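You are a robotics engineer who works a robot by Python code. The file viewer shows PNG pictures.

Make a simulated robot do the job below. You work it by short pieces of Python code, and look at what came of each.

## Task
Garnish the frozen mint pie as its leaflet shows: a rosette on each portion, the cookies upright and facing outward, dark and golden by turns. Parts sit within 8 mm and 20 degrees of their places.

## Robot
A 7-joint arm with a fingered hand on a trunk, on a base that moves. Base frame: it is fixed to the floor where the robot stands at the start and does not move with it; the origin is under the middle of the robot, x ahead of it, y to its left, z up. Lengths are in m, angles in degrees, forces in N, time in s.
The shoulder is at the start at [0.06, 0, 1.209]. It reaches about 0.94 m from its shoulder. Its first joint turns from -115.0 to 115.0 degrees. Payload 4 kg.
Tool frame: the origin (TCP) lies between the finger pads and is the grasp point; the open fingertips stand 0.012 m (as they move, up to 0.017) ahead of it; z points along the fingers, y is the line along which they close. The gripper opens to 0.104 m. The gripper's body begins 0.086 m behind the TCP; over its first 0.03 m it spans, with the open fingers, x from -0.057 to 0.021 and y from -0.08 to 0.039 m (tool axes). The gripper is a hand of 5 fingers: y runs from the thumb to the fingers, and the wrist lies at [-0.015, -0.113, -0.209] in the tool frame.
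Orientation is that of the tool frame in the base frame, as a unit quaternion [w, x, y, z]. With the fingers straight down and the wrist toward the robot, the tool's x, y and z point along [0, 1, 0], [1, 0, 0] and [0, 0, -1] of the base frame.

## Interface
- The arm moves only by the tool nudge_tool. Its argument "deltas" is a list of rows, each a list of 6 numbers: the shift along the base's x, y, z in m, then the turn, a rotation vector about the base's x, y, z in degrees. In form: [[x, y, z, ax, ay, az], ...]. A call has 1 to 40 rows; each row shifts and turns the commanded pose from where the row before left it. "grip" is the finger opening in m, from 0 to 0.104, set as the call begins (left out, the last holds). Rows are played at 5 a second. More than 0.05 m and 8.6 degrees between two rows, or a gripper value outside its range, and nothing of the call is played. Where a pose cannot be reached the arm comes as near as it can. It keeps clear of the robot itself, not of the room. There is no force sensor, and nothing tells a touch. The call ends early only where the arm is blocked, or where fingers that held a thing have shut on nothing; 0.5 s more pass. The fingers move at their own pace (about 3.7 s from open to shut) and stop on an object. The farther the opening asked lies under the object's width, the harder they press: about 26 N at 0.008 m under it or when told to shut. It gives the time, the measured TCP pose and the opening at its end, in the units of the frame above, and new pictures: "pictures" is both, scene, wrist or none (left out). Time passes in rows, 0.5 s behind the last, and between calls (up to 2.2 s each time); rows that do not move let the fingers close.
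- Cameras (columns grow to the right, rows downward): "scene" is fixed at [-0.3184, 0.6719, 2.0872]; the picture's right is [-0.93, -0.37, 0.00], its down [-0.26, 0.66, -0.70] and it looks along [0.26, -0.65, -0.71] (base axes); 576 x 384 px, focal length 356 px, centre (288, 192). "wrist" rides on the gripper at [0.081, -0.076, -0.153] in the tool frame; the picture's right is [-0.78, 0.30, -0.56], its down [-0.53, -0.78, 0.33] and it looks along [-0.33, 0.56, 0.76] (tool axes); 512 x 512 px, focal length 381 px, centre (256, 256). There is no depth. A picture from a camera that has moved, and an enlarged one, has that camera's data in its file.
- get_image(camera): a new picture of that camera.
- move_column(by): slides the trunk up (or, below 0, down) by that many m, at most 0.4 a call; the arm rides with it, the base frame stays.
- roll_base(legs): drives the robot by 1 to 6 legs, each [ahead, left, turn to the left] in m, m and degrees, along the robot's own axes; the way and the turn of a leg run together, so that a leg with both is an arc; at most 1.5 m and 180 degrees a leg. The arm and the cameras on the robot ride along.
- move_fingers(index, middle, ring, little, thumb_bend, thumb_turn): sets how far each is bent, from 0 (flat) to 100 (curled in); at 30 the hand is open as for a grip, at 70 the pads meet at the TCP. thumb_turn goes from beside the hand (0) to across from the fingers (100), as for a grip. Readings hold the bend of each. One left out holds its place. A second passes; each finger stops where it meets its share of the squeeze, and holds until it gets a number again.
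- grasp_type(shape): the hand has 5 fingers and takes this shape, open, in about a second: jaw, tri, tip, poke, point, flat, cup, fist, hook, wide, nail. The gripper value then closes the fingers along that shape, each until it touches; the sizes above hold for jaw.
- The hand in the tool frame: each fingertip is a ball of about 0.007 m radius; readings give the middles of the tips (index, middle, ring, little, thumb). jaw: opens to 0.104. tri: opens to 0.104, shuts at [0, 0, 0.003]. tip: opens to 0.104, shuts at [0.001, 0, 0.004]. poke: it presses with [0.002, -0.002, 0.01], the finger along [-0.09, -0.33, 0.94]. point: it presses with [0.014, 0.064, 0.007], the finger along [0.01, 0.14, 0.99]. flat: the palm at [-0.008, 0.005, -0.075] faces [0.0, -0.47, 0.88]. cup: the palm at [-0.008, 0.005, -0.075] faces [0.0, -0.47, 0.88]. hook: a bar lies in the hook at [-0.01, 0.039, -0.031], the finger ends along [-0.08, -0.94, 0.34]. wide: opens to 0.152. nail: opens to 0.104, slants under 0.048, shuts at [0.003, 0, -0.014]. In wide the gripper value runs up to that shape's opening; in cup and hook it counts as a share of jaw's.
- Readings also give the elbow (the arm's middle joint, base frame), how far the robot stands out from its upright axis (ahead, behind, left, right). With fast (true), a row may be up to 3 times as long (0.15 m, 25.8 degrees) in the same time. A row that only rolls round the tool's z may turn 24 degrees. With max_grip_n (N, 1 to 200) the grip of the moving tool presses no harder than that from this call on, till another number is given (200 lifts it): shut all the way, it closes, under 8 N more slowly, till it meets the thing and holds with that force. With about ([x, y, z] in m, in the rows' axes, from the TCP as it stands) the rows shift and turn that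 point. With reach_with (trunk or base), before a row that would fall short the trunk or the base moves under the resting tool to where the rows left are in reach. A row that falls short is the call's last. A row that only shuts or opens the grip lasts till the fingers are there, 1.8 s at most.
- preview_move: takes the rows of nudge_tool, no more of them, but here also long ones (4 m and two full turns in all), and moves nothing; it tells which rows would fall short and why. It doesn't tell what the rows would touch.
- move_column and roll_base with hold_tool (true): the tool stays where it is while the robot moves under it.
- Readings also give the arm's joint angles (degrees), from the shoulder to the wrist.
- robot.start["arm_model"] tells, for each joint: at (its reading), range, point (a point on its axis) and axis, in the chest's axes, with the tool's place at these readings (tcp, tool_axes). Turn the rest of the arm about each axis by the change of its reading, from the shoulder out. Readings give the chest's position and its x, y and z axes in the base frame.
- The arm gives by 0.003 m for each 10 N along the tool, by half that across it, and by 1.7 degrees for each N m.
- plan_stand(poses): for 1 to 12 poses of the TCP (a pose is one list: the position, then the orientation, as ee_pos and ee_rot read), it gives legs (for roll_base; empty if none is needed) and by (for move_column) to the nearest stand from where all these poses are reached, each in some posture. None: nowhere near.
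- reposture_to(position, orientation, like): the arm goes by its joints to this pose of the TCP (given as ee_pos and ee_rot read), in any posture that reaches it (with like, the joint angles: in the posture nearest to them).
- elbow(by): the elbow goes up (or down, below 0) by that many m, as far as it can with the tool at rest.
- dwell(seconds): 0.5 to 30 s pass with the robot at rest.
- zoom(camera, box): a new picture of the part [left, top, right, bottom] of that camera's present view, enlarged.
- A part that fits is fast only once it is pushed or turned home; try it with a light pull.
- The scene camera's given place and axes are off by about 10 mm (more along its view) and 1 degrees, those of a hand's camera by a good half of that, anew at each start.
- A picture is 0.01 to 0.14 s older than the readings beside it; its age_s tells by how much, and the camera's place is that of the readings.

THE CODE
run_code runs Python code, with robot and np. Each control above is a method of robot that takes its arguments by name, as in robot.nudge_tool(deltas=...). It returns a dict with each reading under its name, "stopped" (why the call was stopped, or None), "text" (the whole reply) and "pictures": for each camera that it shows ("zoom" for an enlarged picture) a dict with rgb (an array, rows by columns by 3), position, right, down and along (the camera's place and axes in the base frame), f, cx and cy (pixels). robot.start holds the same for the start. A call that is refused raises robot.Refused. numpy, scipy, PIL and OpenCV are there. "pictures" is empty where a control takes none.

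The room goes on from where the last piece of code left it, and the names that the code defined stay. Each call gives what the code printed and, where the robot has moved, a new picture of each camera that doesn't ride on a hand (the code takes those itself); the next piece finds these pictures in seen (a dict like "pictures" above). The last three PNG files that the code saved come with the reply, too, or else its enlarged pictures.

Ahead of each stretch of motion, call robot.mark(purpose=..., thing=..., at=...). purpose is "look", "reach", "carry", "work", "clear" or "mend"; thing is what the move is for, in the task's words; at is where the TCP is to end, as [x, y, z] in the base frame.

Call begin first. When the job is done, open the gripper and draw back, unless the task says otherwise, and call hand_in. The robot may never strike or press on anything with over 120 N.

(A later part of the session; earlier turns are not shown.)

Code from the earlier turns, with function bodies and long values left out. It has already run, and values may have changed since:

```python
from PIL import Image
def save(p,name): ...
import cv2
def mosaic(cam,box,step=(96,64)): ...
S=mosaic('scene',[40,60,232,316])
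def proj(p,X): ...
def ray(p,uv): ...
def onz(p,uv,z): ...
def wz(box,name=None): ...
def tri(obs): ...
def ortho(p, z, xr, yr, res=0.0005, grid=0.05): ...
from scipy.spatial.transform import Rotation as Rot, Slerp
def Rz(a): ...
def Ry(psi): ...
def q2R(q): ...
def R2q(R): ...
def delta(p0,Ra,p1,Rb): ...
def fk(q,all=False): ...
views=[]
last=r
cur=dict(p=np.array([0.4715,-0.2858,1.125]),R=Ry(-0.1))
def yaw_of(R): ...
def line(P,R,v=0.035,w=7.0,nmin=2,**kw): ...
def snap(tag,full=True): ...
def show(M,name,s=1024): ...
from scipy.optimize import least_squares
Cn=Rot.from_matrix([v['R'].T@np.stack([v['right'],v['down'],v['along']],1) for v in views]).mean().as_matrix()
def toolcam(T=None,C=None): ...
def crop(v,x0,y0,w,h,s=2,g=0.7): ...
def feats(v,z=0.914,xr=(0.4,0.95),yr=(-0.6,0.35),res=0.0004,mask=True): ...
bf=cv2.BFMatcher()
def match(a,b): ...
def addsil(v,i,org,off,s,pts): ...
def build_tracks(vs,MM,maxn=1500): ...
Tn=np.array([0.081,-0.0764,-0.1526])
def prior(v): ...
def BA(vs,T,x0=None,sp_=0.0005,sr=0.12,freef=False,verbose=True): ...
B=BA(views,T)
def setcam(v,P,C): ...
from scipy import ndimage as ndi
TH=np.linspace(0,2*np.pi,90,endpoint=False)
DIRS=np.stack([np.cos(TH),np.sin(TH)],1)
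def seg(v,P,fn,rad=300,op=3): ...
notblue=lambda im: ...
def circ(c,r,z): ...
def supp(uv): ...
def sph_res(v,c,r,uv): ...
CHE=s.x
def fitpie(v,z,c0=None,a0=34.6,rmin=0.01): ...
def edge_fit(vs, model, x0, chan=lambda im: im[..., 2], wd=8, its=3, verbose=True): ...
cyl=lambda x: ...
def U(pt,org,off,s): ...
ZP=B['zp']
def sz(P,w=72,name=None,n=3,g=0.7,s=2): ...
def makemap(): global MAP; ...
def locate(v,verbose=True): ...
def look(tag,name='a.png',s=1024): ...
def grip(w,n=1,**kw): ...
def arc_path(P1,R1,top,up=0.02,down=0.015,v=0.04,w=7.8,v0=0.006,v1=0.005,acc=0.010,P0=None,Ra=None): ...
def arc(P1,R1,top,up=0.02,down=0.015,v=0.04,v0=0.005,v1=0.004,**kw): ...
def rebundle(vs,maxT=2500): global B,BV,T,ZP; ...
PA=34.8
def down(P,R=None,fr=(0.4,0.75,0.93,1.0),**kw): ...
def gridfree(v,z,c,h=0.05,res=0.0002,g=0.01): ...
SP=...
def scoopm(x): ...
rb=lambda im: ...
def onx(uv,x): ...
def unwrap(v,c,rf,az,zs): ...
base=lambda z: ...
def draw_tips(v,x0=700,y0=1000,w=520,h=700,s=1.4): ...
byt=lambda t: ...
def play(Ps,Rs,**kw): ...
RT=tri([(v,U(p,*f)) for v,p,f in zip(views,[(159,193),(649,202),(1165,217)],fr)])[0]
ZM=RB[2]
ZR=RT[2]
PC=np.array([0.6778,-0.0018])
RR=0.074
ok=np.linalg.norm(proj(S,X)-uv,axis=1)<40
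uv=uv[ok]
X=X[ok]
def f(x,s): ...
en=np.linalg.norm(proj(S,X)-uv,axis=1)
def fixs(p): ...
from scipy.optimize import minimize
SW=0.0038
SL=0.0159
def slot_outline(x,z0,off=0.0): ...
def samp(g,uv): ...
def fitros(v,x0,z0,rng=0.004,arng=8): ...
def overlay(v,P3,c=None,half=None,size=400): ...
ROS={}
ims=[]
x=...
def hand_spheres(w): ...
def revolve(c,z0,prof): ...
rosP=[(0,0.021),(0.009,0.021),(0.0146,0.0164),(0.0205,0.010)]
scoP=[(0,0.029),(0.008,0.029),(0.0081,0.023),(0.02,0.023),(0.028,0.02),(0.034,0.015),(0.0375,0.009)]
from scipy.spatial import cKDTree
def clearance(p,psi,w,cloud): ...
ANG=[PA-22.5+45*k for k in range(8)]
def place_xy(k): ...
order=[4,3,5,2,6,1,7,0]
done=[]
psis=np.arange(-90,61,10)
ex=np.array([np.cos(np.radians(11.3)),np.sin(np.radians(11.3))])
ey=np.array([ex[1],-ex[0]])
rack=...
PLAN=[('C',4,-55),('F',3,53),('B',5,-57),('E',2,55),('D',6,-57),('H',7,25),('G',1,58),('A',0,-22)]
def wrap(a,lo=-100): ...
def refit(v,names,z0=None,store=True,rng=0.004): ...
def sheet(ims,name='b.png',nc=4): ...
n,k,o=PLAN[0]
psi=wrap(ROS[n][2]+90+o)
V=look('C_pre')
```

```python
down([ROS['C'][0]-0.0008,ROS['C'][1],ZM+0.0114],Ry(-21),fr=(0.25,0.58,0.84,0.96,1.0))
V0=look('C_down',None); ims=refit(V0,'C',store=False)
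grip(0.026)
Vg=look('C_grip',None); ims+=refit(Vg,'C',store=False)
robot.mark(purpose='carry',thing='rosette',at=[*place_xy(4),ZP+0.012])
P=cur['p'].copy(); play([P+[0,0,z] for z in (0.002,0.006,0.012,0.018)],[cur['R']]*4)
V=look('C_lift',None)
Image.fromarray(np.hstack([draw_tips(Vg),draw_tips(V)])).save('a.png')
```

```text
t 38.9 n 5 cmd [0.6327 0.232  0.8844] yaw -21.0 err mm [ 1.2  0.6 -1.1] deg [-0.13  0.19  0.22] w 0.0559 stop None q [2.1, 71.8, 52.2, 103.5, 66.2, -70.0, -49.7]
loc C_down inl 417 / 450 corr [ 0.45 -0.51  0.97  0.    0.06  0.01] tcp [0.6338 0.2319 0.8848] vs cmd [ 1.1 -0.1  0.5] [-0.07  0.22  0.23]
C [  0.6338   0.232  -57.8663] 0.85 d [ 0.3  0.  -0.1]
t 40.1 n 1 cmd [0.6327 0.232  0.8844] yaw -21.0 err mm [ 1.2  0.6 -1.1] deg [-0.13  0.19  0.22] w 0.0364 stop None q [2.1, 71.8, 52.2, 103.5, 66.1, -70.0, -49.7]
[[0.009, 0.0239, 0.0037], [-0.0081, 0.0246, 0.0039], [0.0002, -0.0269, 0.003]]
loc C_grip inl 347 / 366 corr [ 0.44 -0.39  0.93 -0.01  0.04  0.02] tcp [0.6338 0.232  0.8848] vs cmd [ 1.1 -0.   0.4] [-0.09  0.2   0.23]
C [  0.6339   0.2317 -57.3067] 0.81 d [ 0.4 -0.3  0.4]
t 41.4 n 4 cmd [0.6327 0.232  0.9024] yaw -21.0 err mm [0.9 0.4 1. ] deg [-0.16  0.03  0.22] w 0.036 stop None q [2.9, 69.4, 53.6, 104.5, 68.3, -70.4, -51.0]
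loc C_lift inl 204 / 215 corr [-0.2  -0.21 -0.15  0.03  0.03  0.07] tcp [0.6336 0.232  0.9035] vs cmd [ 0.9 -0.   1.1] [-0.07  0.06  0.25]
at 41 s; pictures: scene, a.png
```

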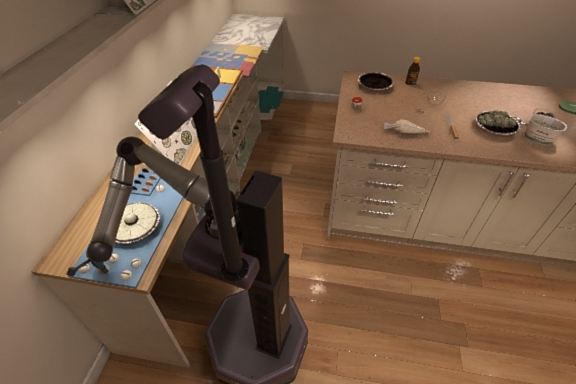

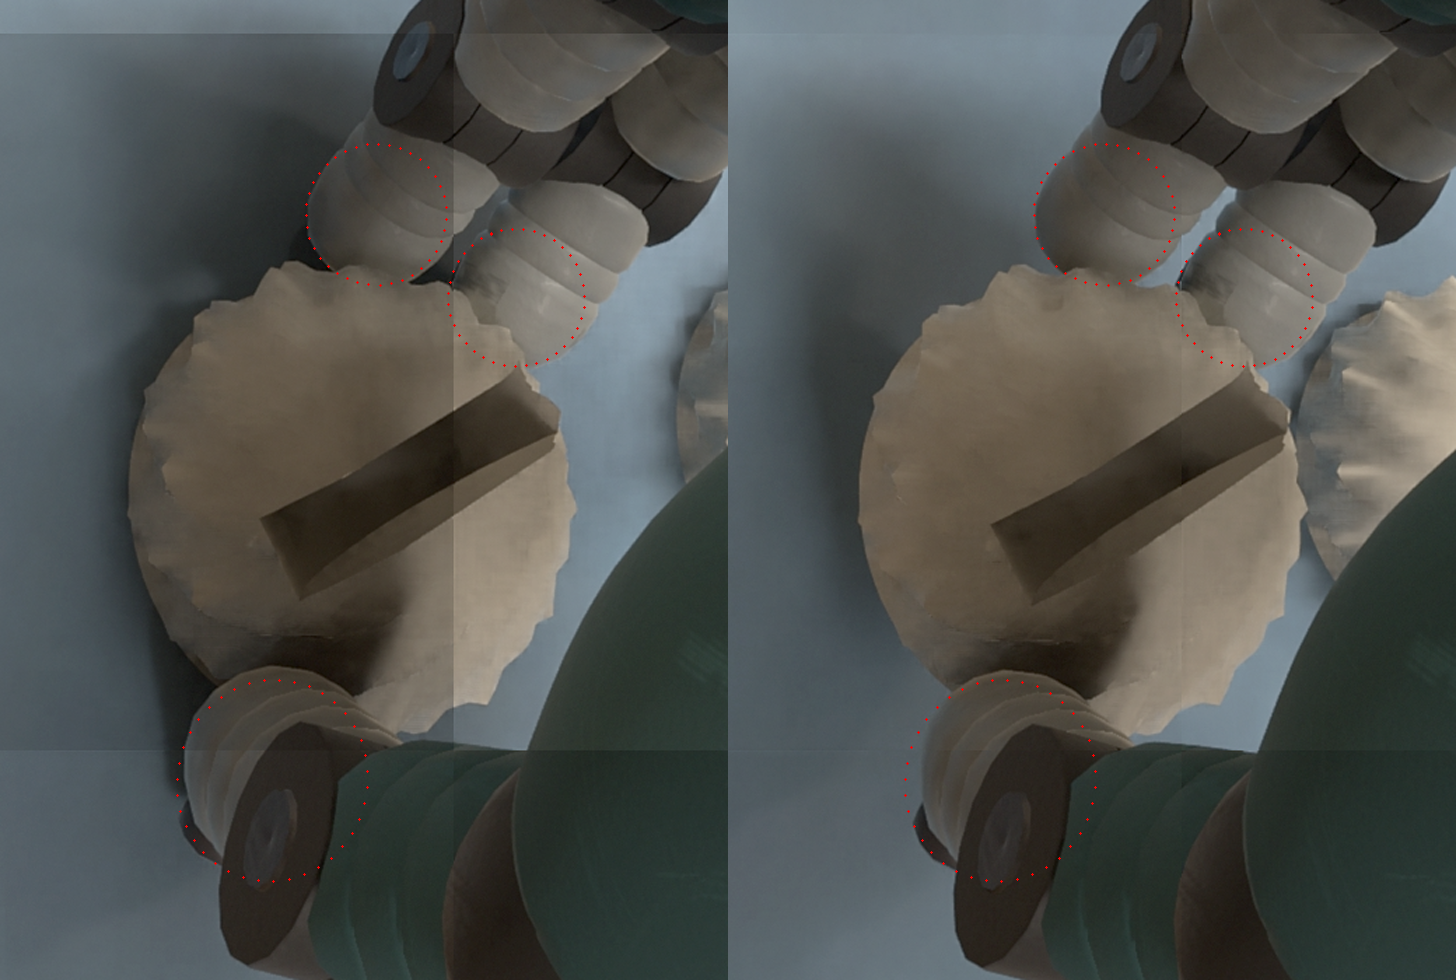

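```python
RZ={n:ZM for n in ROS}
pie_cloud=np.vstack([circ(PC,r_,ZP-0.003) for r_ in np.arange(0.1,0.12,0.004)]+[circ(PC,0.117,ZP-0.008)])
COOK={}
def cloud(ex_=()):
    cl=[revolve(PC,ZP,scoP),pie_cloud,rack,CHE[:3]+0.009*SP]+[revolve(ROS[m],RZ[m],rosP) for m in ROS if m not in ex_]
    for m,(c,a) in COOK.items():
        if m in ex_: continue
        t=np.array([np.cos(np.radians(a)),np.sin(np.radians(a)),0]); nn=np.array([-t[1],t[0],0])
        cl+=[c+s*nn+r_*(DIRS[:,:1]*t+DIRS[:,1:]*[0,0,1]) for s in(-0.0025,0.0025) for r_ in (0.006,0.012,0.019)]
    return np.vstack(cl)
for i in range(4):
    COOK['g%d'%i]=(np.r_[np.array([0.7595,-0.1937])+0.042*i*ey,0.890],11.3); COOK['d%d'%i]=(np.r_[np.array([0.8185,-0.182])+0.042*i*ey,0.890],11.3)
def path_clear(Ps,Rs,w,ex_=(),held=None):
    H=hand_spheres(w)
    if held is not None: H=np.vstack([H,held])
    kd=cKDTree(cloud(ex_)); out=[]; p0=cur['p']
    for P,R in zip(Ps,Rs):
        out.append(min((kd.query(H[:,:3]@R.T+p0+(P-p0)*t)[0]-H[:,3]).min() for t in (0.33,0.67,1))); p0=P
    return np.round(np.array(out)*1e3)
ros_held=np.array([[0.014*np.cos(a),0.014*np.sin(a),0.005,0.0075] for a in TH[::8]])
def safe_arc(P,R,top,w,ex_=(),held=None,minc=3,up=0.02,down=0.015,v=0.04,v0=0.005,v1=0.003,**kw):
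    Ps,Rs=arc_path(P,R,top,up,down,v,v0=v0,v1=v1); c=path_clear(Ps,Rs,w,ex_,held); print('clear',c)
    assert c.min()>=minc
    return play(Ps,Rs,**kw)
def place_ros(n,k,Vg,top):
    x,s=fitros(Vg,ROS[n],ZM); assert s>0.5,s
    h=Vg['tp'][2]-ZM; off=x[:2]-Vg['tp'][:2]; y0=yaw_of(Vg['tR'])
    psi=wrap(ANG[k]+90-x[2]+y0); off=(Rz(psi-y0)[:2,:2])@off
    P=np.r_[place_xy(k)-off-[0.0006,-0.0004],ZP+h+0.0003]; print('h',h,'off',off,'psi',psi)
    robot.mark(purpose='carry',thing='rosette',at=P.tolist())
    safe_arc(P,Ry(psi),top,0.038,(n,),ros_held,up=max(0.005,ZM+0.037-cur['p'][2]),down=0.02,v0=0.003,v1=0.002,v=0.036)
    ROS[n]=np.r_[place_xy(k),wrap(ANG[k]+90,-90)]; RZ[n]=ZP
    V=look(n+'_set'); sheet(refit(V,n,ZP)); return V
V=place_ros('C',4,Vg,0.958)
```

```text
h 0.011802416674777216 off [-0.     -0.0003] psi -41.15905787382968
clear [24. 28. 34. 41. 49. 37. 35. 34. 24. 19. 20. 17.  9.  5.]
t 44.8 n 14 cmd [ 0.6049 -0.0169  0.9257] yaw -41.2 err mm [ 0.1 -0.2 -0.3] deg [-0.31 -0.14  0.08] w 0.0361 stop None q [36.5, 57.8, 50.6, 124.2, 63.3, -63.8, -43.9]
loc C_set inl 2469 / 2677 corr [ 0.7  -1.44  0.2   0.06  0.07  0.02] tcp [ 0.6048 -0.0193  0.9255] vs cmd [-0.1 -2.4 -0.2] [-0.26 -0.01  0.1 ]
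C [  0.6048  -0.0196 -77.7071] 0.82 d [-0.7 -2.  -0. ]
at 45 s; pictures: scene, a.png, b.png
```

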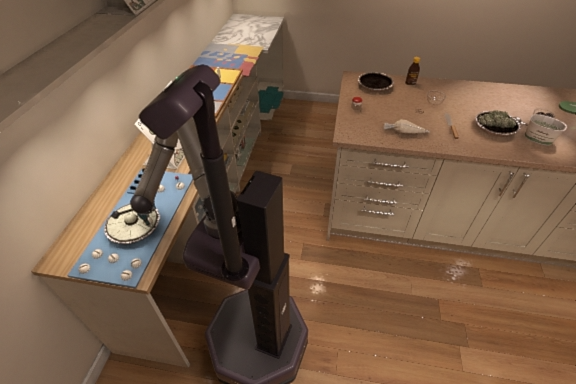

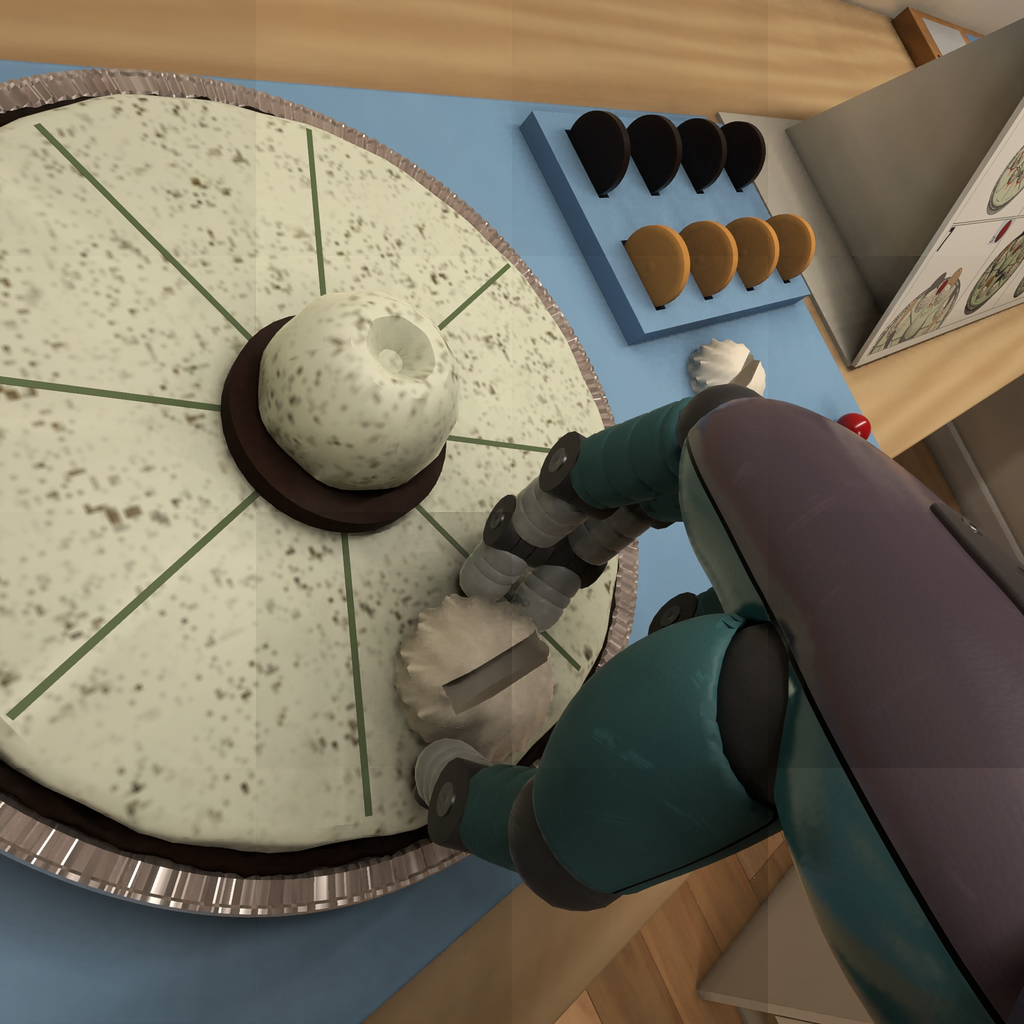

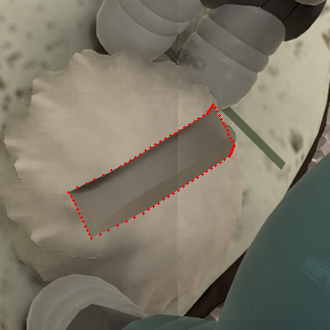

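```python
def release_ros(n,w=0.052):
    robot.mark(purpose='clear',thing='rosette',at=(cur['p']+[0,0,0.03]).tolist())
    grip(w); V=look(n+'_rel',None); refit(V,n,ZP); return V
def pick_ros(n,o,top,w=0.054,prev=None):
    psi=wrap(ROS[n][2]+90+o); P=np.r_[ROS[n][:2]-[0.0008,-0.0003],ZM+0.0114]
    robot.mark(purpose='reach',thing='rosette',at=P.tolist())
    safe_arc(P,Ry(psi),top,last['width'],(),None,minc=1,up=0.022,down=0.024,v0=0.006,v1=0.002)
    V0=look(n+'_down',None); ims=refit(V0,n)
    e=V0['tR'].T@(np.r_[ROS[n][:2],ZM]-V0['tp']); print('in tool',e)
    if abs(e[0])>0.003 or abs(e[1])>0.003 or e[2]>0.0127: show(V0,'a.png'); raise RuntimeError('check')
    grip(0.026); Vg=look(n+'_grip',None); assert 0.033<last['width']<0.040
    return Vg
release_ros('C',0.053)
Vg=pick_ros('F',53,0.958)
V=place_ros('F',3,Vg,0.955)
```

```text
t 46.4 n 1 cmd [ 0.6049 -0.0169  0.9257] yaw -41.2 err mm [-0.1 -0.1 -0.5] deg [-0.31 -0.14  0.08] w 0.0525 stop None q [36.5, 57.8, 50.6, 124.2, 63.3, -63.8, -43.9]
[[0.0095, 0.0324, 0.0033], [-0.0083, 0.0329, 0.0039], [-0.0003, -0.0343, 0.0031]]
loc C_rel inl 2459 / 2660 corr [ 0.69 -1.42  0.24  0.06  0.07  0.01] tcp [ 0.6047 -0.0192  0.9254] vs cmd [-0.2 -2.3 -0.3] [-0.26 -0.    0.09]
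C [  0.6046  -0.0195 -77.672 ] 0.83 d [-0.2  0.1  0. ]
clear [ 5. 10. 13. 13. 21. 37. 36. 36. 41. 34. 19. 10.  6.  5.]
t 49.7 n 14 cmd [0.545  0.1556 0.8844] yaw 18.3 err mm [ 1.4 -0.8  1.5] deg [-0.03  0.16 -0.07] w 0.0525 stop None q [25.6, 67.3, 49.3, 130.5, 32.3, -51.1, -64.0]
loc F_down inl 0 / 5 corr [0. 0. 0. 0. 0. 0.] tcp [0.5461 0.1554 0.8857] vs cmd [ 1.1 -0.1  1.4] [-0.01  0.09 -0.05]
F [ 0.5449  0.1557 54.7472] 0.67 d [-0.9  0.4 -0.6]
in tool [ 0.0006 -0.001   0.0128]
Traceback (most recent call last):
  File "code40", line 15, in <module>
    Vg=pick_ros('F',53,0.958)
  File "code40", line 11, in pick_ros
    if abs(e[0])>0.003 or abs(e[1])>0.003 or e[2]>0.0127: show(V0,'a.png'); raise RuntimeError('check')
                                                                            ^^^^^^^^^^^^^^^^^^^^^^^^^^^
RuntimeError: check
at 50 s; pictures: scene, a.png
```

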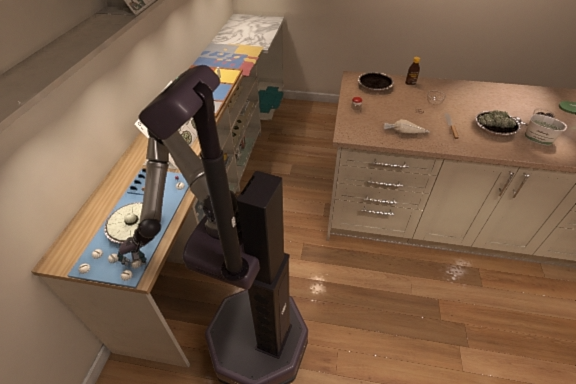

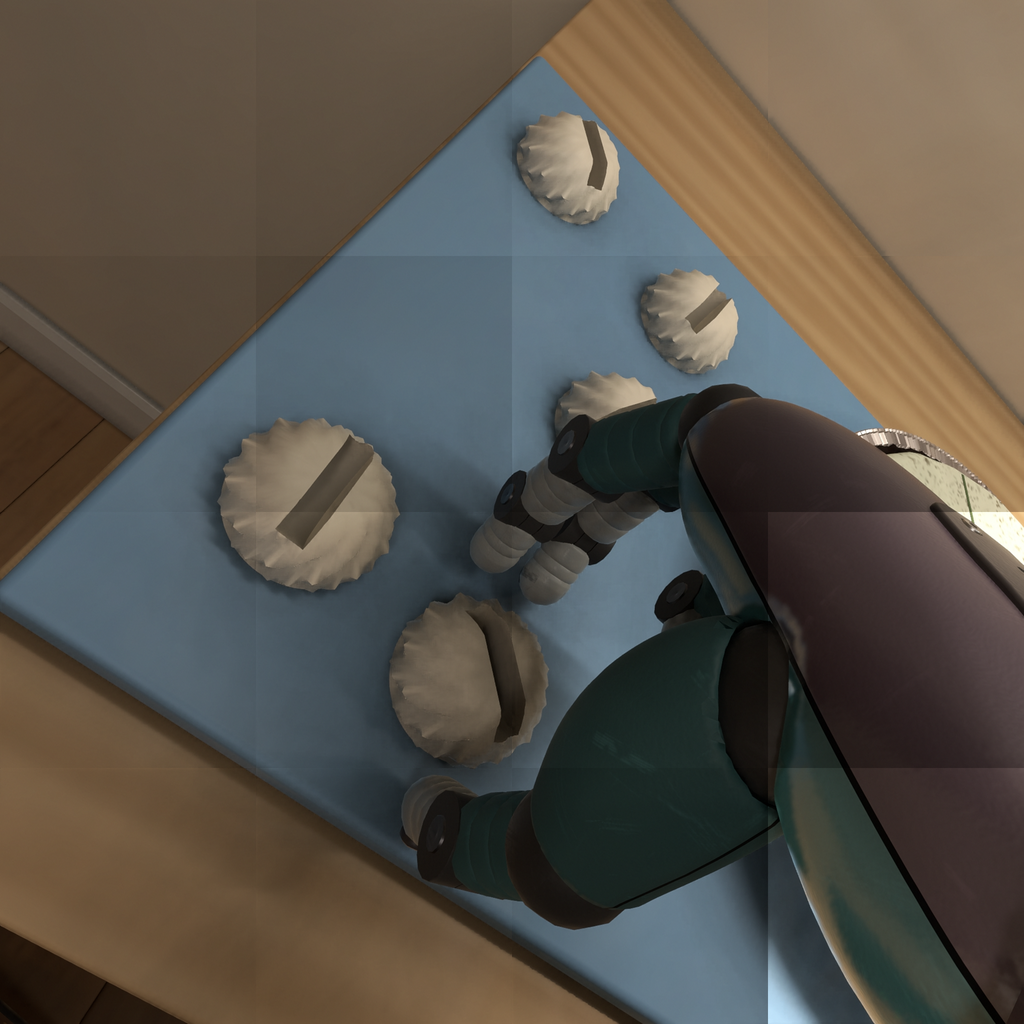

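```python
def close_ros(n,V0):
    d=np.r_[ROS[n][:2],ZM+0.0116]-V0['tp']; d[:2]*=(np.linalg.norm(d[:2])>0.0015); d[2]=min(0,d[2])*1.2 if d[2]<-0.0005 else 0
    assert np.linalg.norm(d)<0.005
    if d.any(): print('corr',d); play([cur['p']+d]*4,[cur['R']]*4,grip=0.026)
    else: grip(0.026)
    Vg=look(n+'_grip',None); assert 0.033<last['width']<0.040
    return Vg
def pick_ros(n,o,top):
    psi=wrap(ROS[n][2]+90+o); P=np.r_[ROS[n][:2]-[0.0008,-0.0003],ZM+0.011]
    robot.mark(purpose='reach',thing='rosette',at=P.tolist())
    safe_arc(P,Ry(psi),top,last['width'],(),None,minc=1,up=0.022,down=0.024,v0=0.006,v1=0.003)
    V0=look(n+'_down',None); refit(V0,n)
    return close_ros(n,V0)
V0=views[-1]; refit(V0,'EB')
Vg=close_ros('F',V0)
V=place_ros('F',3,Vg,0.955)
```

```text
E [ 0.5453  0.2149 11.4566] 0.87 d [-0.1  0.8  1.5]
B [ 0.7231  0.1754 -1.4271] 0.68 d [0.4 0.4 1. ]
corr [-0.      0.     -0.0014]
t 51.0 n 4 cmd [0.545  0.1556 0.8829] yaw 18.3 err mm [0.2 0.2 2.5] deg [-0.03  0.16 -0.07] w 0.0356 stop None q [25.5, 67.6, 49.2, 130.3, 32.0, -51.2, -63.8]
loc F_grip inl 0 / 10 corr [0. 0. 0. 0. 0. 0.] tcp [0.5459 0.1553 0.8846] vs cmd [ 0.9 -0.3  1.7] [-0.02  0.04 -0.04]
h 0.011676158846048668 off [0.     0.0005] psi 21.589040690479465
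clear [17. 18. 23. 36. 45. 32. 31. 28. 18.  9.  5.]
t 53.8 n 11 cmd [0.6149 0.0381 0.9256] yaw 21.6 err mm [ 0.5 -0.9 -0.4] deg [ 0.03 -0.16 -0.24] w 0.0354 stop None q [45.7, 55.9, 48.1, 123.5, 35.0, -22.4, -81.6]
loc F_set inl 60 / 69 corr [ 1.02 -0.33  0.33 -0.01  0.04  0.05] tcp [0.6165 0.0364 0.9257] vs cmd [ 1.6 -1.6  0.1] [ 0.04 -0.09 -0.22]
F [ 0.6168  0.0366 57.4001] 0.73 d [ 1.3 -1.6  0.1]
at 54 s; pictures: scene, a.png, b.png
```

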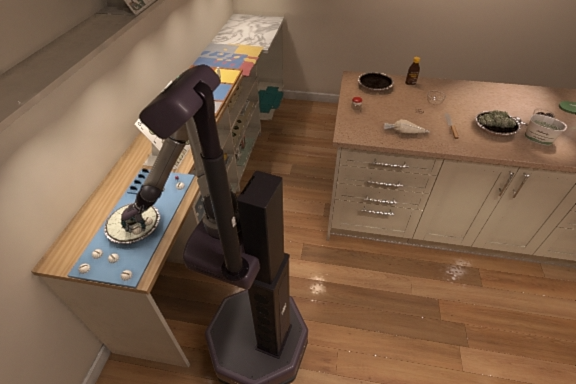

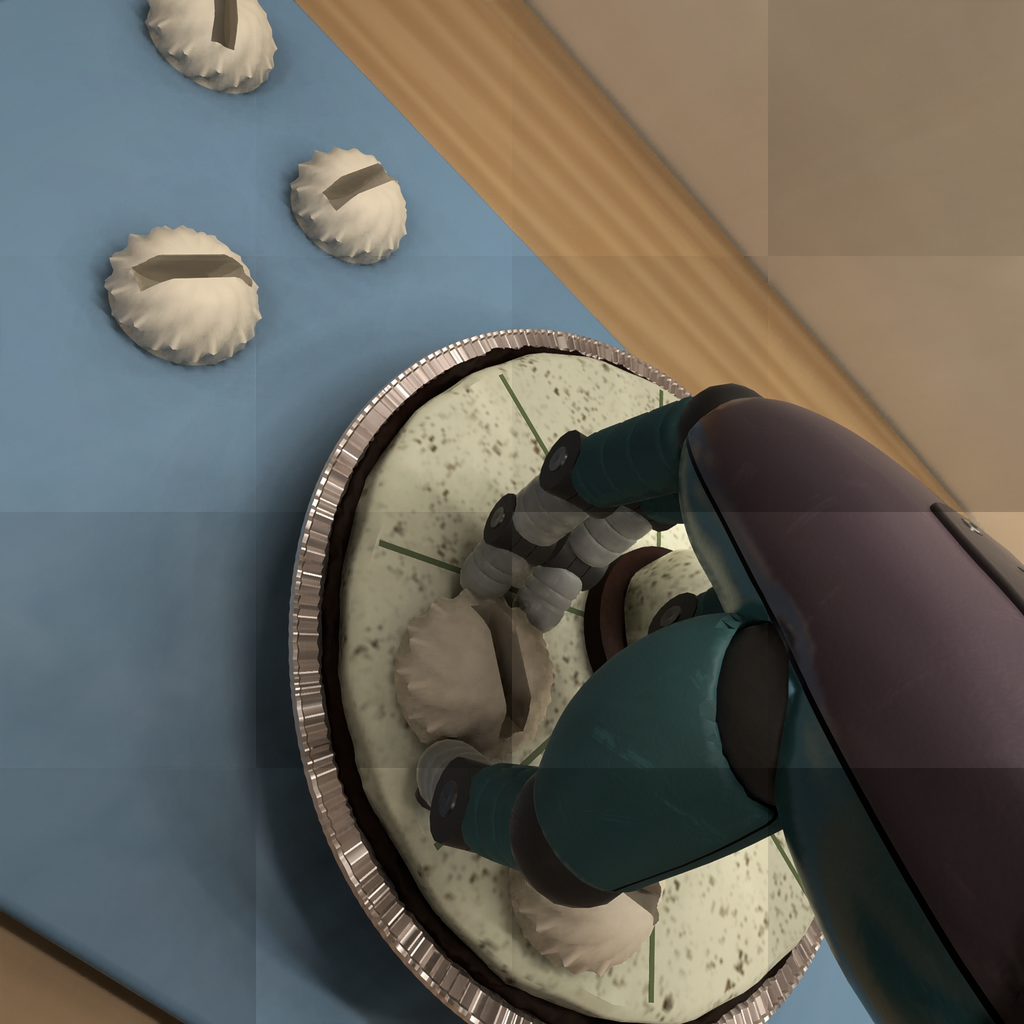

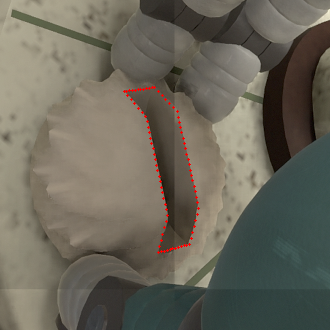

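```python
print('ring joint',onx(np.array([673,615])*2,-0.018),onx(np.array([676,597])*2,-0.018))
_hs=hand_spheres
def hand_spheres(w): return np.vstack([_hs(w),[[-0.027,y,-0.040,0.009] for y in (0.0,0.01,0.02,0.03)],[[-0.044,y,-0.048,0.009] for y in (0.0,0.01,0.02)]])
def addmap(v):
    P=onz(v,v['F'][0],ZP); m=np.linalg.norm(P[:,:2]-PC,axis=1)<0.088
    mk=np.zeros((2048,2048),np.uint8)
    for cl in [revolve(PC,ZP,scoP)]+[revolve(ROS[n],ZP,rosP) for n in ROS if RZ[n]==ZP]:
        cv2.fillConvexPoly(mk,cv2.convexHull(proj(v,cl).clip(-5000,5000).astype(np.int32)),255)
    mk=cv2.dilate(mk,np.ones((25,25))); u=v['F'][0].astype(int).clip(0,2047); m&=mk[u[:,1],u[:,0]]==0
    MAP.append((v['F'][1][m],P[m])); print('map+',m.sum())
addmap(byt('C_set'))
BIAS=np.array([0.0007,-0.0015])
def place_ros(n,k,Vg,top):
    x,s=fitros(Vg,ROS[n],ZM); assert s>0.5,s
    h=Vg['tp'][2]-ZM; off=x[:2]-Vg['tp'][:2]; y0=yaw_of(Vg['tR'])
    psi=wrap(ANG[k]+90-x[2]+y0); off=(Rz(psi-y0)[:2,:2])@off
    P=np.r_[place_xy(k)-off-BIAS,ZP+h+0.0002]; print('h',h,'off',off,'psi',psi)
    robot.mark(purpose='carry',thing='rosette',at=P.tolist())
    safe_arc(P,Ry(psi),top,0.038,(n,),ros_held,up=0.028,down=0.02,v0=0.003,v1=0.002,v=0.036)
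    ROS[n]=np.r_[place_xy(k),wrap(ANG[k]+90,-90)]; RZ[n]=ZP
    V=look(n+'_set'); sheet(refit(V,n,ZP)); return V
refit(V,'BD')
release_ros('F',0.053)
Vg=pick_ros('B',-57,0.958)
V=place_ros('B',5,Vg,0.98)
```

```text
ring joint [-0.018   0.0157 -0.0408] [-0.018   0.0206 -0.0406]
map+ 1525
B [0.7232 0.1758 0.9039] 0.63 d [0.2 0.4 2.3]
D [  0.6466   0.1694 -20.5394] 0.78 d [0.3 0.4 0.7]
t 55.4 n 1 cmd [0.6149 0.0381 0.9256] yaw 21.6 err mm [ 0.7 -0.8 -0.1] deg [ 0.03 -0.16 -0.24] w 0.0534 stop None q [45.7, 55.9, 48.1, 123.5, 35.0, -22.4, -81.6]
[[0.0091, 0.0332, 0.005], [-0.0086, 0.0344, 0.0043], [0.0004, -0.0359, 0.003]]
loc F_rel inl 65 / 76 corr [ 1.18 -0.38  0.22 -0.01  0.05  0.05] tcp [0.6167 0.0365 0.9258] vs cmd [ 1.8 -1.6  0.3] [ 0.02 -0.09 -0.22]
F [ 0.617   0.0367 57.7509] 0.77 d [0.2 0.1 0.4]
clear [ 6.  9. 15. 13. 17. 35. 33. 32. 20. 11.  6.  6.]
t 58.3 n 12 cmd [0.7224 0.1761 0.884 ] yaw 33.9 err mm [ 1.9  0.1 -0.5] deg [ 0.05  0.1  -0.11] w 0.0534 stop None q [12.6, 62.8, 33.8, 95.8, 53.0, -10.0, -92.5]
loc B_down inl 0 / 0 corr [0. 0. 0. 0. 0. 0.] tcp [0.7238 0.1757 0.8838] vs cmd [ 1.4 -0.4 -0.2] [ 0.06  0.09 -0.11]
B [ 0.7215  0.175  -0.4179] 0.69 d [-1.7 -0.8 -1.3]
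corr [-0.0023 -0.0007  0.    ]
t 59.7 n 4 cmd [0.7201 0.1754 0.884 ] yaw 33.9 err mm [2.3 0.4 0.1] deg [ 0.05  0.1  -0.11] w 0.0353 stop None q [13.1, 63.0, 34.3, 96.1, 52.4, -10.5, -92.4]
loc B_grip inl 0 / 0 corr [0. 0. 0. 0. 0. 0.] tcp [0.7219 0.1756 0.8838] vs cmd [ 1.8  0.2 -0.2] [ 0.08  0.13 -0.11]
h 0.010808056158282398 off [-0.0005 -0.0002] psi 0.6739060069340894
clear [20. 22. 27. 36. 42. 49. 55. 44. 23. 16. 15. 16. 22. 14.  9.  6.]
t 63.4 n 16 cmd [ 0.6377 -0.0624  0.9246] yaw 0.7 err mm [ 0.6 -0.8  0.6] deg [0.08 0.24 0.14] w 0.0352 stop None q [51.1, 53.8, 43.4, 120.1, 37.4, -24.3, -72.3]
loc B_set inl 2181 / 2341 corr [-0.02 -0.08  0.38 -0.02 -0.02  0.08] tcp [ 0.6386 -0.0629  0.9247] vs cmd [ 0.9 -0.5  0.1] [0.08 0.12 0.23]
B [  0.6383  -0.0632 -32.233 ] 0.82 d [0.5 0.8 0.5]
at 63 s; pictures: scene, a.png, b.png
```

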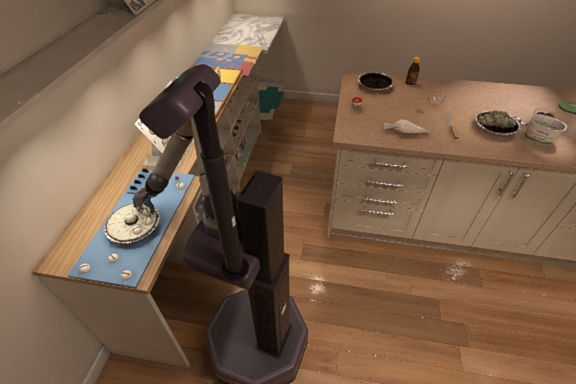

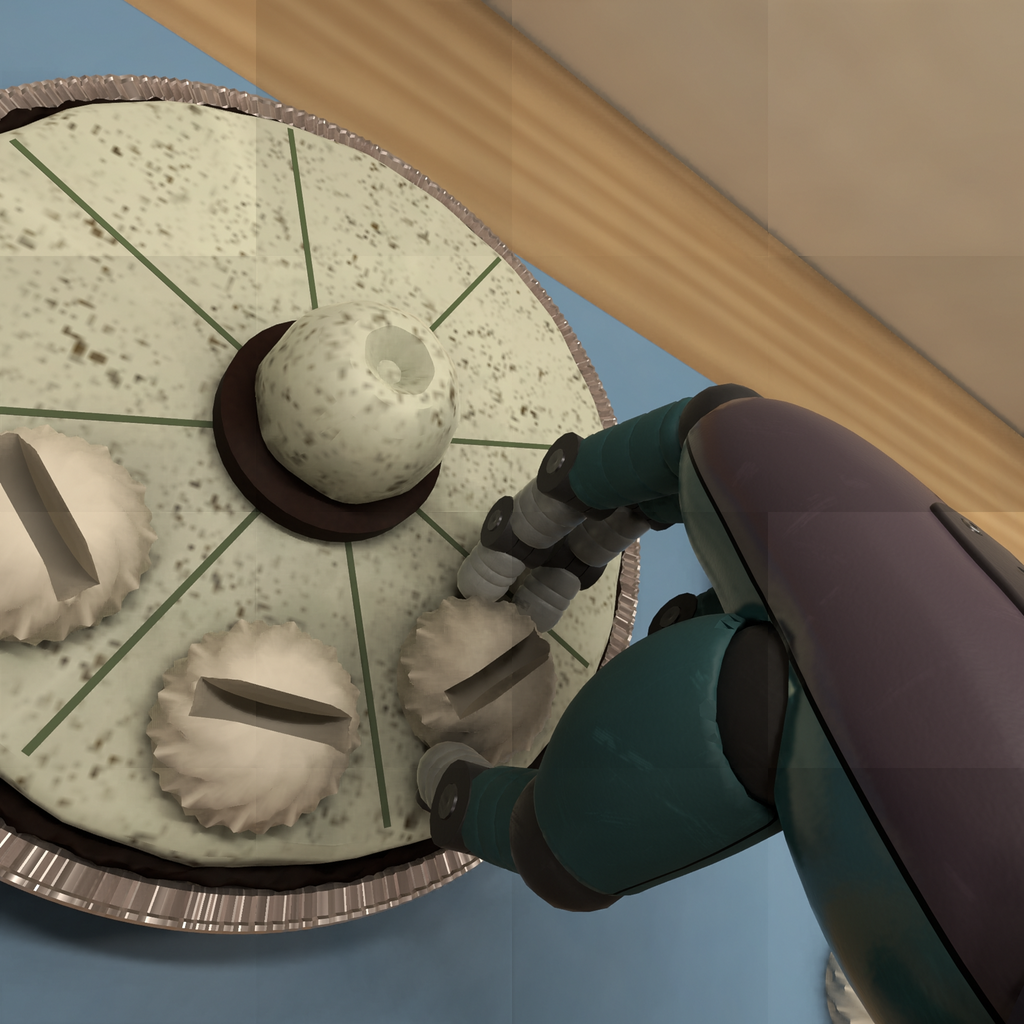

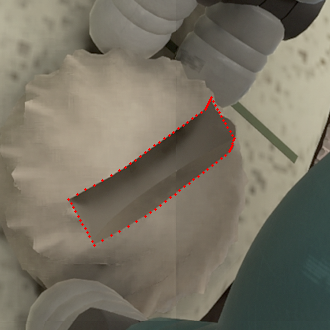

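```python
def place_ros(n,k,Vg,top):
    h=max(0.0116,Vg['tp'][2]-ZM)
    x,s=fitros(Vg,ROS[n],Vg['tp'][2]-h); assert s>0.5,s
    off=x[:2]-Vg['tp'][:2]; y0=yaw_of(Vg['tR'])
    psi=wrap(ANG[k]+90-x[2]+y0); off=(Rz(psi-y0)[:2,:2])@off
    P=np.r_[place_xy(k)-off-BIAS,ZP+h+0.0002]; print('h',h,'off',off,'psi',psi)
    robot.mark(purpose='carry',thing='rosette',at=P.tolist())
    safe_arc(P,Ry(psi),top,0.038,(n,),ros_held,up=0.028,down=0.02,v0=0.003,v1=0.002,v=0.036)
    ROS[n]=np.r_[place_xy(k),wrap(ANG[k]+90,-90)]; RZ[n]=ZP
    V=look(n+'_set'); sheet(refit(V,n,ZP)); return V
addmap(V); refit(V,'C',ZP)
release_ros('B',0.053)
Vg=pick_ros('E',55,0.978)
V=place_ros('E',2,Vg,0.958)
```

```text
map+ 1345
C [  0.6048  -0.0192 -77.5861] 0.82 d [0.2 0.3 0.1]
t 65.0 n 1 cmd [ 0.6377 -0.0624  0.9246] yaw 0.7 err mm [ 0.7 -1.   0.7] deg [-0.    0.16  0.14] w 0.0538 stop None q [51.1, 53.8, 43.4, 120.1, 37.4, -24.3, -72.3]
[[0.0092, 0.0341, 0.004], [-0.0099, 0.0353, 0.004], [-0.0006, -0.0349, 0.0037]]
loc B_rel inl 2886 / 3101 corr [-0.1  -0.1   0.36 -0.01  0.01  0.07] tcp [ 0.6387 -0.0632  0.9248] vs cmd [ 1.  -0.8  0.2] [0.03 0.09 0.21]
B [  0.6383  -0.0636 -31.3713] 0.87 d [-0.1 -0.4  0.9]
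clear [ 5. 10. 19. 19. 18. 27. 34. 44. 60. 64. 40. 22. 12.  7.  6.]
t 68.6 n 15 cmd [0.5445 0.2152 0.884 ] yaw -23.5 err mm [ 2.  -0.1 -0.2] deg [-0.1  -0.06  0.03] w 0.0533 stop None q [-4.6, 65.2, 46.3, 117.6, 68.9, -70.8, -31.0]
loc E_down inl 1205 / 1316 corr [ 0.36 -0.4  -0.11  0.01  0.    0.02] tcp [0.5454 0.2142 0.8836] vs cmd [ 0.9 -0.9 -0.3] [-0.04 -0.11  0.09]
E [ 0.5456  0.2141 11.0325] 0.74 d [ 0.3 -0.7 -0.4]
t 69.9 n 1 cmd [0.5445 0.2152 0.884 ] yaw -23.5 err mm [ 2.1 -0.3 -0.3] deg [-0.1  -0.06  0.03] w 0.036 stop None q [-4.6, 65.2, 46.3, 117.6, 68.8, -70.8, -31.0]
[[0.0073, 0.0237, 0.0046], [-0.0091, 0.0247, 0.0039], [0.0001, -0.0266, 0.0027]]
loc E_grip inl 1169 / 1267 corr [ 0.31 -0.34 -0.11  0.02  0.01  0.01] tcp [0.5454 0.214  0.8836] vs cmd [ 0.9 -1.1 -0.4] [-0.02 -0.1   0.08]
h 0.0116 off [ 0.     -0.0002] psi -20.714416379526085
clear [43. 46. 51. 59. 66. 59. 41. 35. 31. 24. 16.  8.  4.]
t 73.0 n 13 cmd [0.6613 0.0722 0.9254] yaw -20.7 err mm [ 3.   1.1 -0.3] deg [-0.  -0.   0.1] w 0.0355 stop None q [21.5, 55.9, 44.1, 114.5, 63.2, -50.5, -55.1]
loc E_set inl 66 / 68 corr [ 0.03 -0.28  0.1   0.01  0.01  0.03] tcp [0.6639 0.0725 0.9249] vs cmd [ 2.6  0.2 -0.5] [ 0.01 -0.05  0.1 ]
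E [ 0.6636  0.0729 12.1857] 0.83 d [ 1.6  2.4 -0.1]
at 73 s; pictures: scene, a.png, b.png
```

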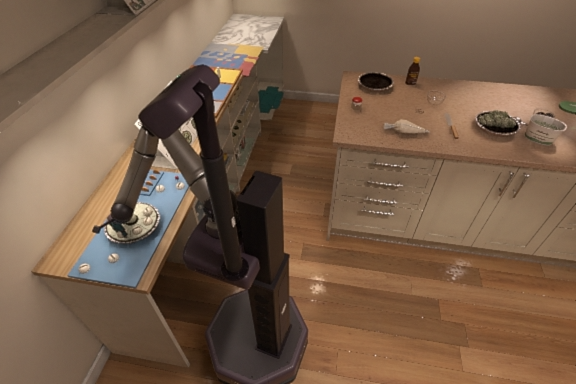

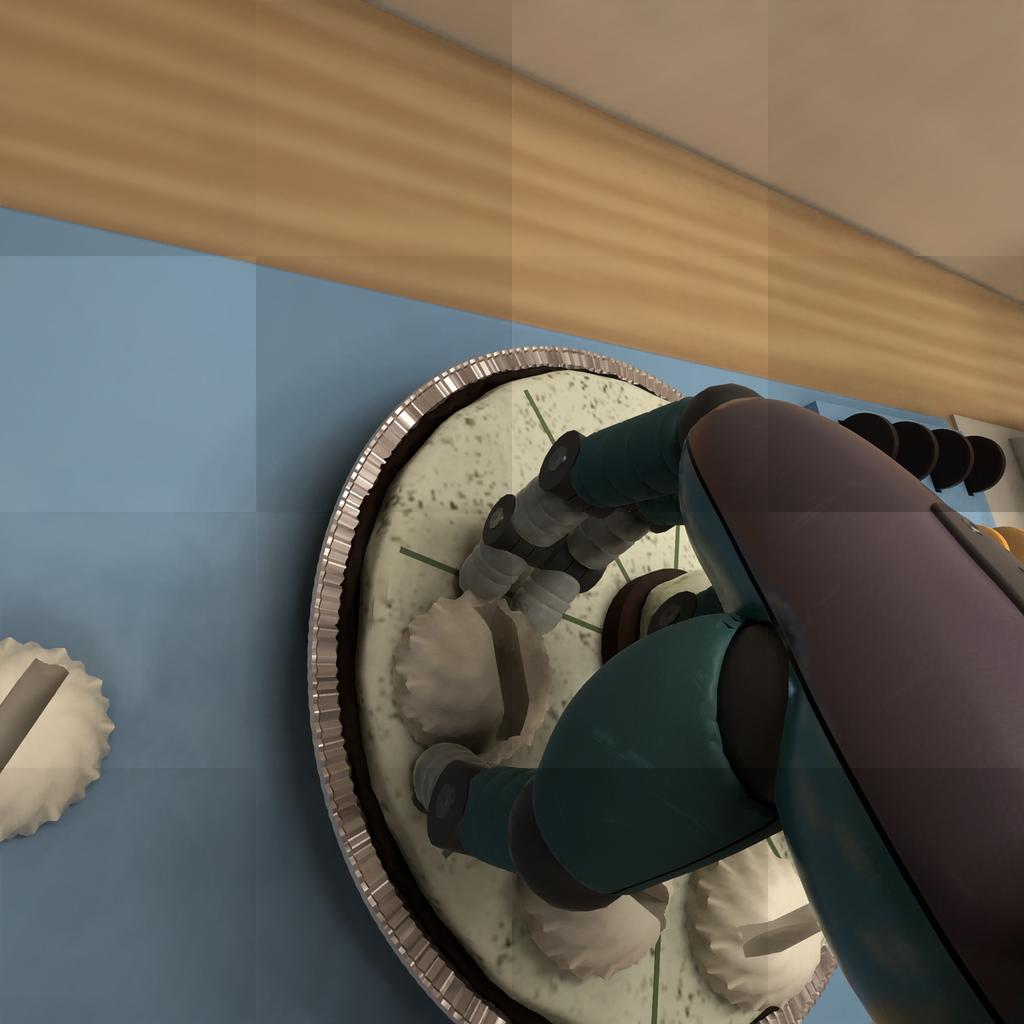

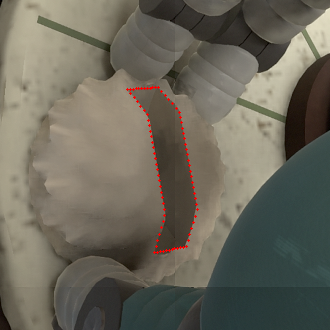

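```python
BIAS=np.array([0.0012,-0.001])
release_ros('E',0.053)
Vg=pick_ros('D',-57,0.955)
V=place_ros('D',6,Vg,0.982)
```

```text
t 74.6 n 1 cmd [0.6613 0.0722 0.9254] yaw -20.7 err mm [ 3.1  1.  -0.3] deg [ 0.07 -0.09  0.1 ] w 0.0535 stop None q [21.5, 55.9, 44.1, 114.5, 63.2, -50.5, -55.0]
[[0.0086, 0.0323, 0.0055], [-0.0085, 0.0353, 0.0042], [-0.0001, -0.0343, 0.0024]]
loc E_rel inl 70 / 74 corr [-0.03 -0.43  0.08  0.01  0.01  0.02] tcp [0.6639 0.0722 0.9248] vs cmd [ 2.6  0.  -0.5] [ 0.04 -0.12  0.07]
E [ 0.6636  0.0733 12.8944] 0.87 d [-0.   0.3  0.7]
clear [ 5. 10. 14. 17. 31. 37. 22. 12.  7.  6.]
t 77.1 n 10 cmd [0.6458 0.1697 0.884 ] yaw 12.5 err mm [2.  2.  0.3] deg [-0.   -0.    0.13] w 0.053 stop None q [17.1, 64.3, 44.5, 112.8, 44.5, -40.1, -67.2]
loc D_down inl 0 / 0 corr [0. 0. 0. 0. 0. 0.] tcp [0.6473 0.1711 0.8843] vs cmd [1.5 1.3 0.3] [-0.01 -0.05  0.12]
D [  0.6456   0.1696 -20.7963] 0.86 d [-1.   0.2 -0.3]
corr [-0.0016 -0.0015  0.    ]
t 78.5 n 4 cmd [0.6442 0.1683 0.884 ] yaw 12.5 err mm [ 1.6  1.8 -0.4] deg [-0.   -0.    0.04] w 0.0354 stop None q [17.4, 64.2, 44.5, 113.2, 44.2, -40.1, -67.0]
loc D_grip inl 0 / 0 corr [0. 0. 0. 0. 0. 0.] tcp [0.6459 0.1696 0.8838] vs cmd [ 1.8  1.3 -0.2] [-0.04 -0.07  0.03]
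h 0.0116 off [ 0.0009 -0.0013] psi 44.75746907898264
clear [18. 24. 35. 36. 40. 39. 36. 28. 18. 17. 17. 23. 15. 11.  7.]
t 82.5 n 15 cmd [ 0.6915 -0.0718  0.9254] yaw 44.8 err mm [0.2 0.  0.5] deg [ 0.19  0.17 -0.3 ] w 0.0347 stop None q [37.6, 53.1, 22.1, 97.2, 44.3, 25.0, -109.7]
loc D_set inl 1541 / 1656 corr [ 0.67  0.36  0.77 -0.05  0.    0.03] tcp [ 0.6916 -0.0721  0.9262] vs cmd [ 0.1 -0.2  0.8] [ 0.17  0.11 -0.28]
D [ 0.6933 -0.0737 11.2859] 0.84 d [-0.3  0.4 -1. ]
at 83 s; pictures: scene, a.png, b.png
```

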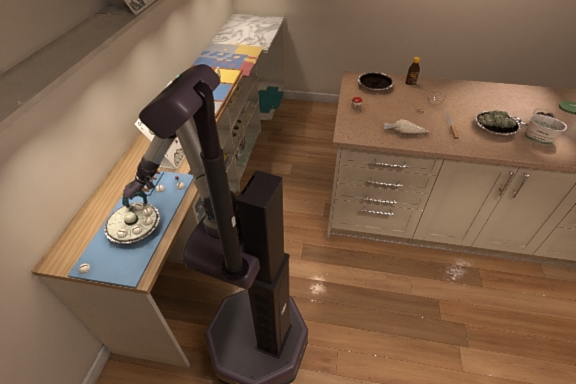

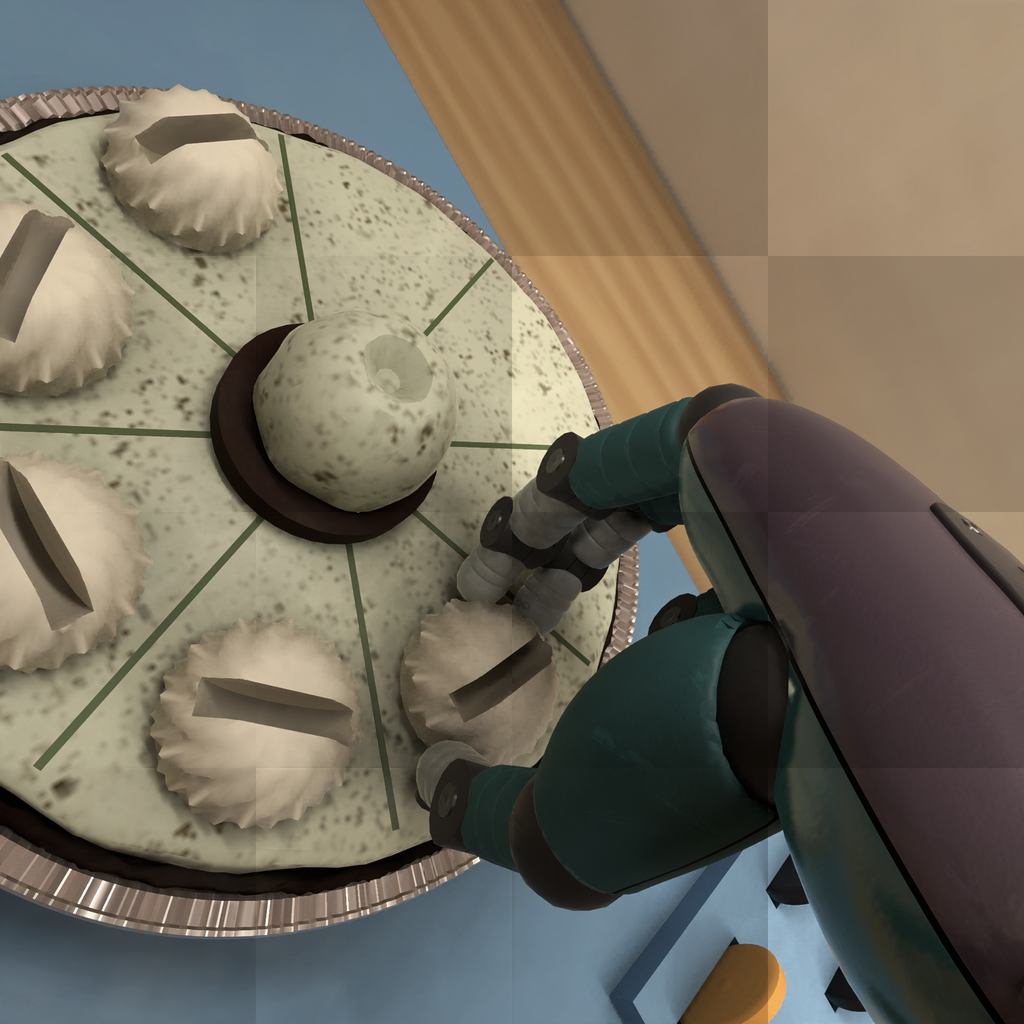

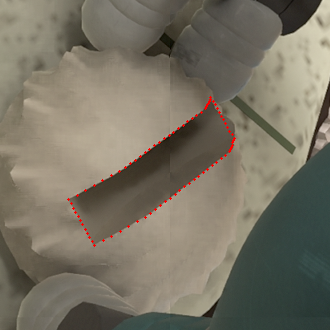

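```python
addmap(V); refit(V,'EB',ZP)
release_ros('D',0.053)
Vg=pick_ros('H',23,0.955)
V=place_ros('H',7,Vg,0.96)
```

```text
map+ 979
E [ 0.6637  0.0743 13.9066] 0.74 d [0.1 1.  1. ]
B [  0.6382  -0.0632 -31.6018] 0.81 d [-0.1  0.3 -0.2]
t 84.0 n 1 cmd [ 0.6915 -0.0718  0.9254] yaw 44.8 err mm [0.  0.2 0.8] deg [ 0.19  0.17 -0.3 ] w 0.0528 stop None q [37.6, 53.0, 22.1, 97.2, 44.3, 25.0, -109.7]
[[0.0085, 0.0339, 0.0038], [-0.0097, 0.0335, 0.0047], [0.0004, -0.035, 0.0037]]
loc D_rel inl 2156 / 2330 corr [ 0.65  0.41  0.78 -0.05 -0.    0.03] tcp [ 0.6914 -0.0718  0.9266] vs cmd [-0.1  0.   1.2] [ 0.17  0.11 -0.28]
D [ 0.6922 -0.0731 11.9465] 0.86 d [-1.1  0.5  0.7]
clear [ 5.  9. 12. 10. 14. 36. 57. 47. 33. 20. 11.  6.  5.]
t 87.0 n 13 cmd [ 0.626  -0.2848  0.884 ] yaw 30.7 err mm [ 1.9 -0.3 -0.5] deg [ 0.26 -0.01 -0.03] w 0.0528 stop None q [56.6, 60.9, 14.9, 86.9, 44.5, 34.9, -118.0]
loc H_down inl 0 / 0 corr [0. 0. 0. 0. 0. 0.] tcp [ 0.6269 -0.2853  0.8835] vs cmd [ 0.9 -0.5 -0.4] [ 0.26 -0.03 -0.04]
H [  0.6263  -0.2856 -81.3985] 0.88 d [-0.4 -0.5  0.9]
t 88.3 n 1 cmd [ 0.626  -0.2848  0.884 ] yaw 30.7 err mm [ 2.  -0.1 -0.5] deg [ 0.26 -0.01 -0.03] w 0.0345 stop None q [56.6, 60.9, 14.9, 86.9, 44.5, 34.8, -118.0]
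[[0.0087, 0.0235, 0.0036], [-0.0087, 0.0253, 0.0035], [0.0001, -0.0257, 0.0022]]
loc H_grip inl 0 / 0 corr [0. 0. 0. 0. 0. 0.] tcp [ 0.627  -0.2851  0.8835] vs cmd [ 1.1 -0.3 -0.5] [ 0.25 -0.04 -0.03]
h 0.0116 off [ 0.0004 -0.0011] psi -10.478030151078656
clear [29. 33. 37. 45. 58. 58. 59. 45. 28. 15. 13. 14. 14.  8.  4.]
t 91.8 n 15 cmd [ 0.7385 -0.0397  0.9254] yaw -10.5 err mm [0.5 2.1 0.1] deg [ 0.07 -0.09 -0.07] w 0.0344 stop None q [35.4, 57.8, 40.5, 102.6, 61.6, -29.5, -79.9]
loc H_set inl 1303 / 1484 corr [-0.34 -0.44 -0.05  0.01  0.04  0.11] tcp [ 0.7385 -0.039   0.9253] vs cmd [ 0.   0.8 -0.1] [ 0.12 -0.13  0.03]
H [ 0.7388 -0.0402 58.6328] 0.86 d [-1.3  1.6  1.3]
at 92 s; pictures: scene, a.png, b.png
```

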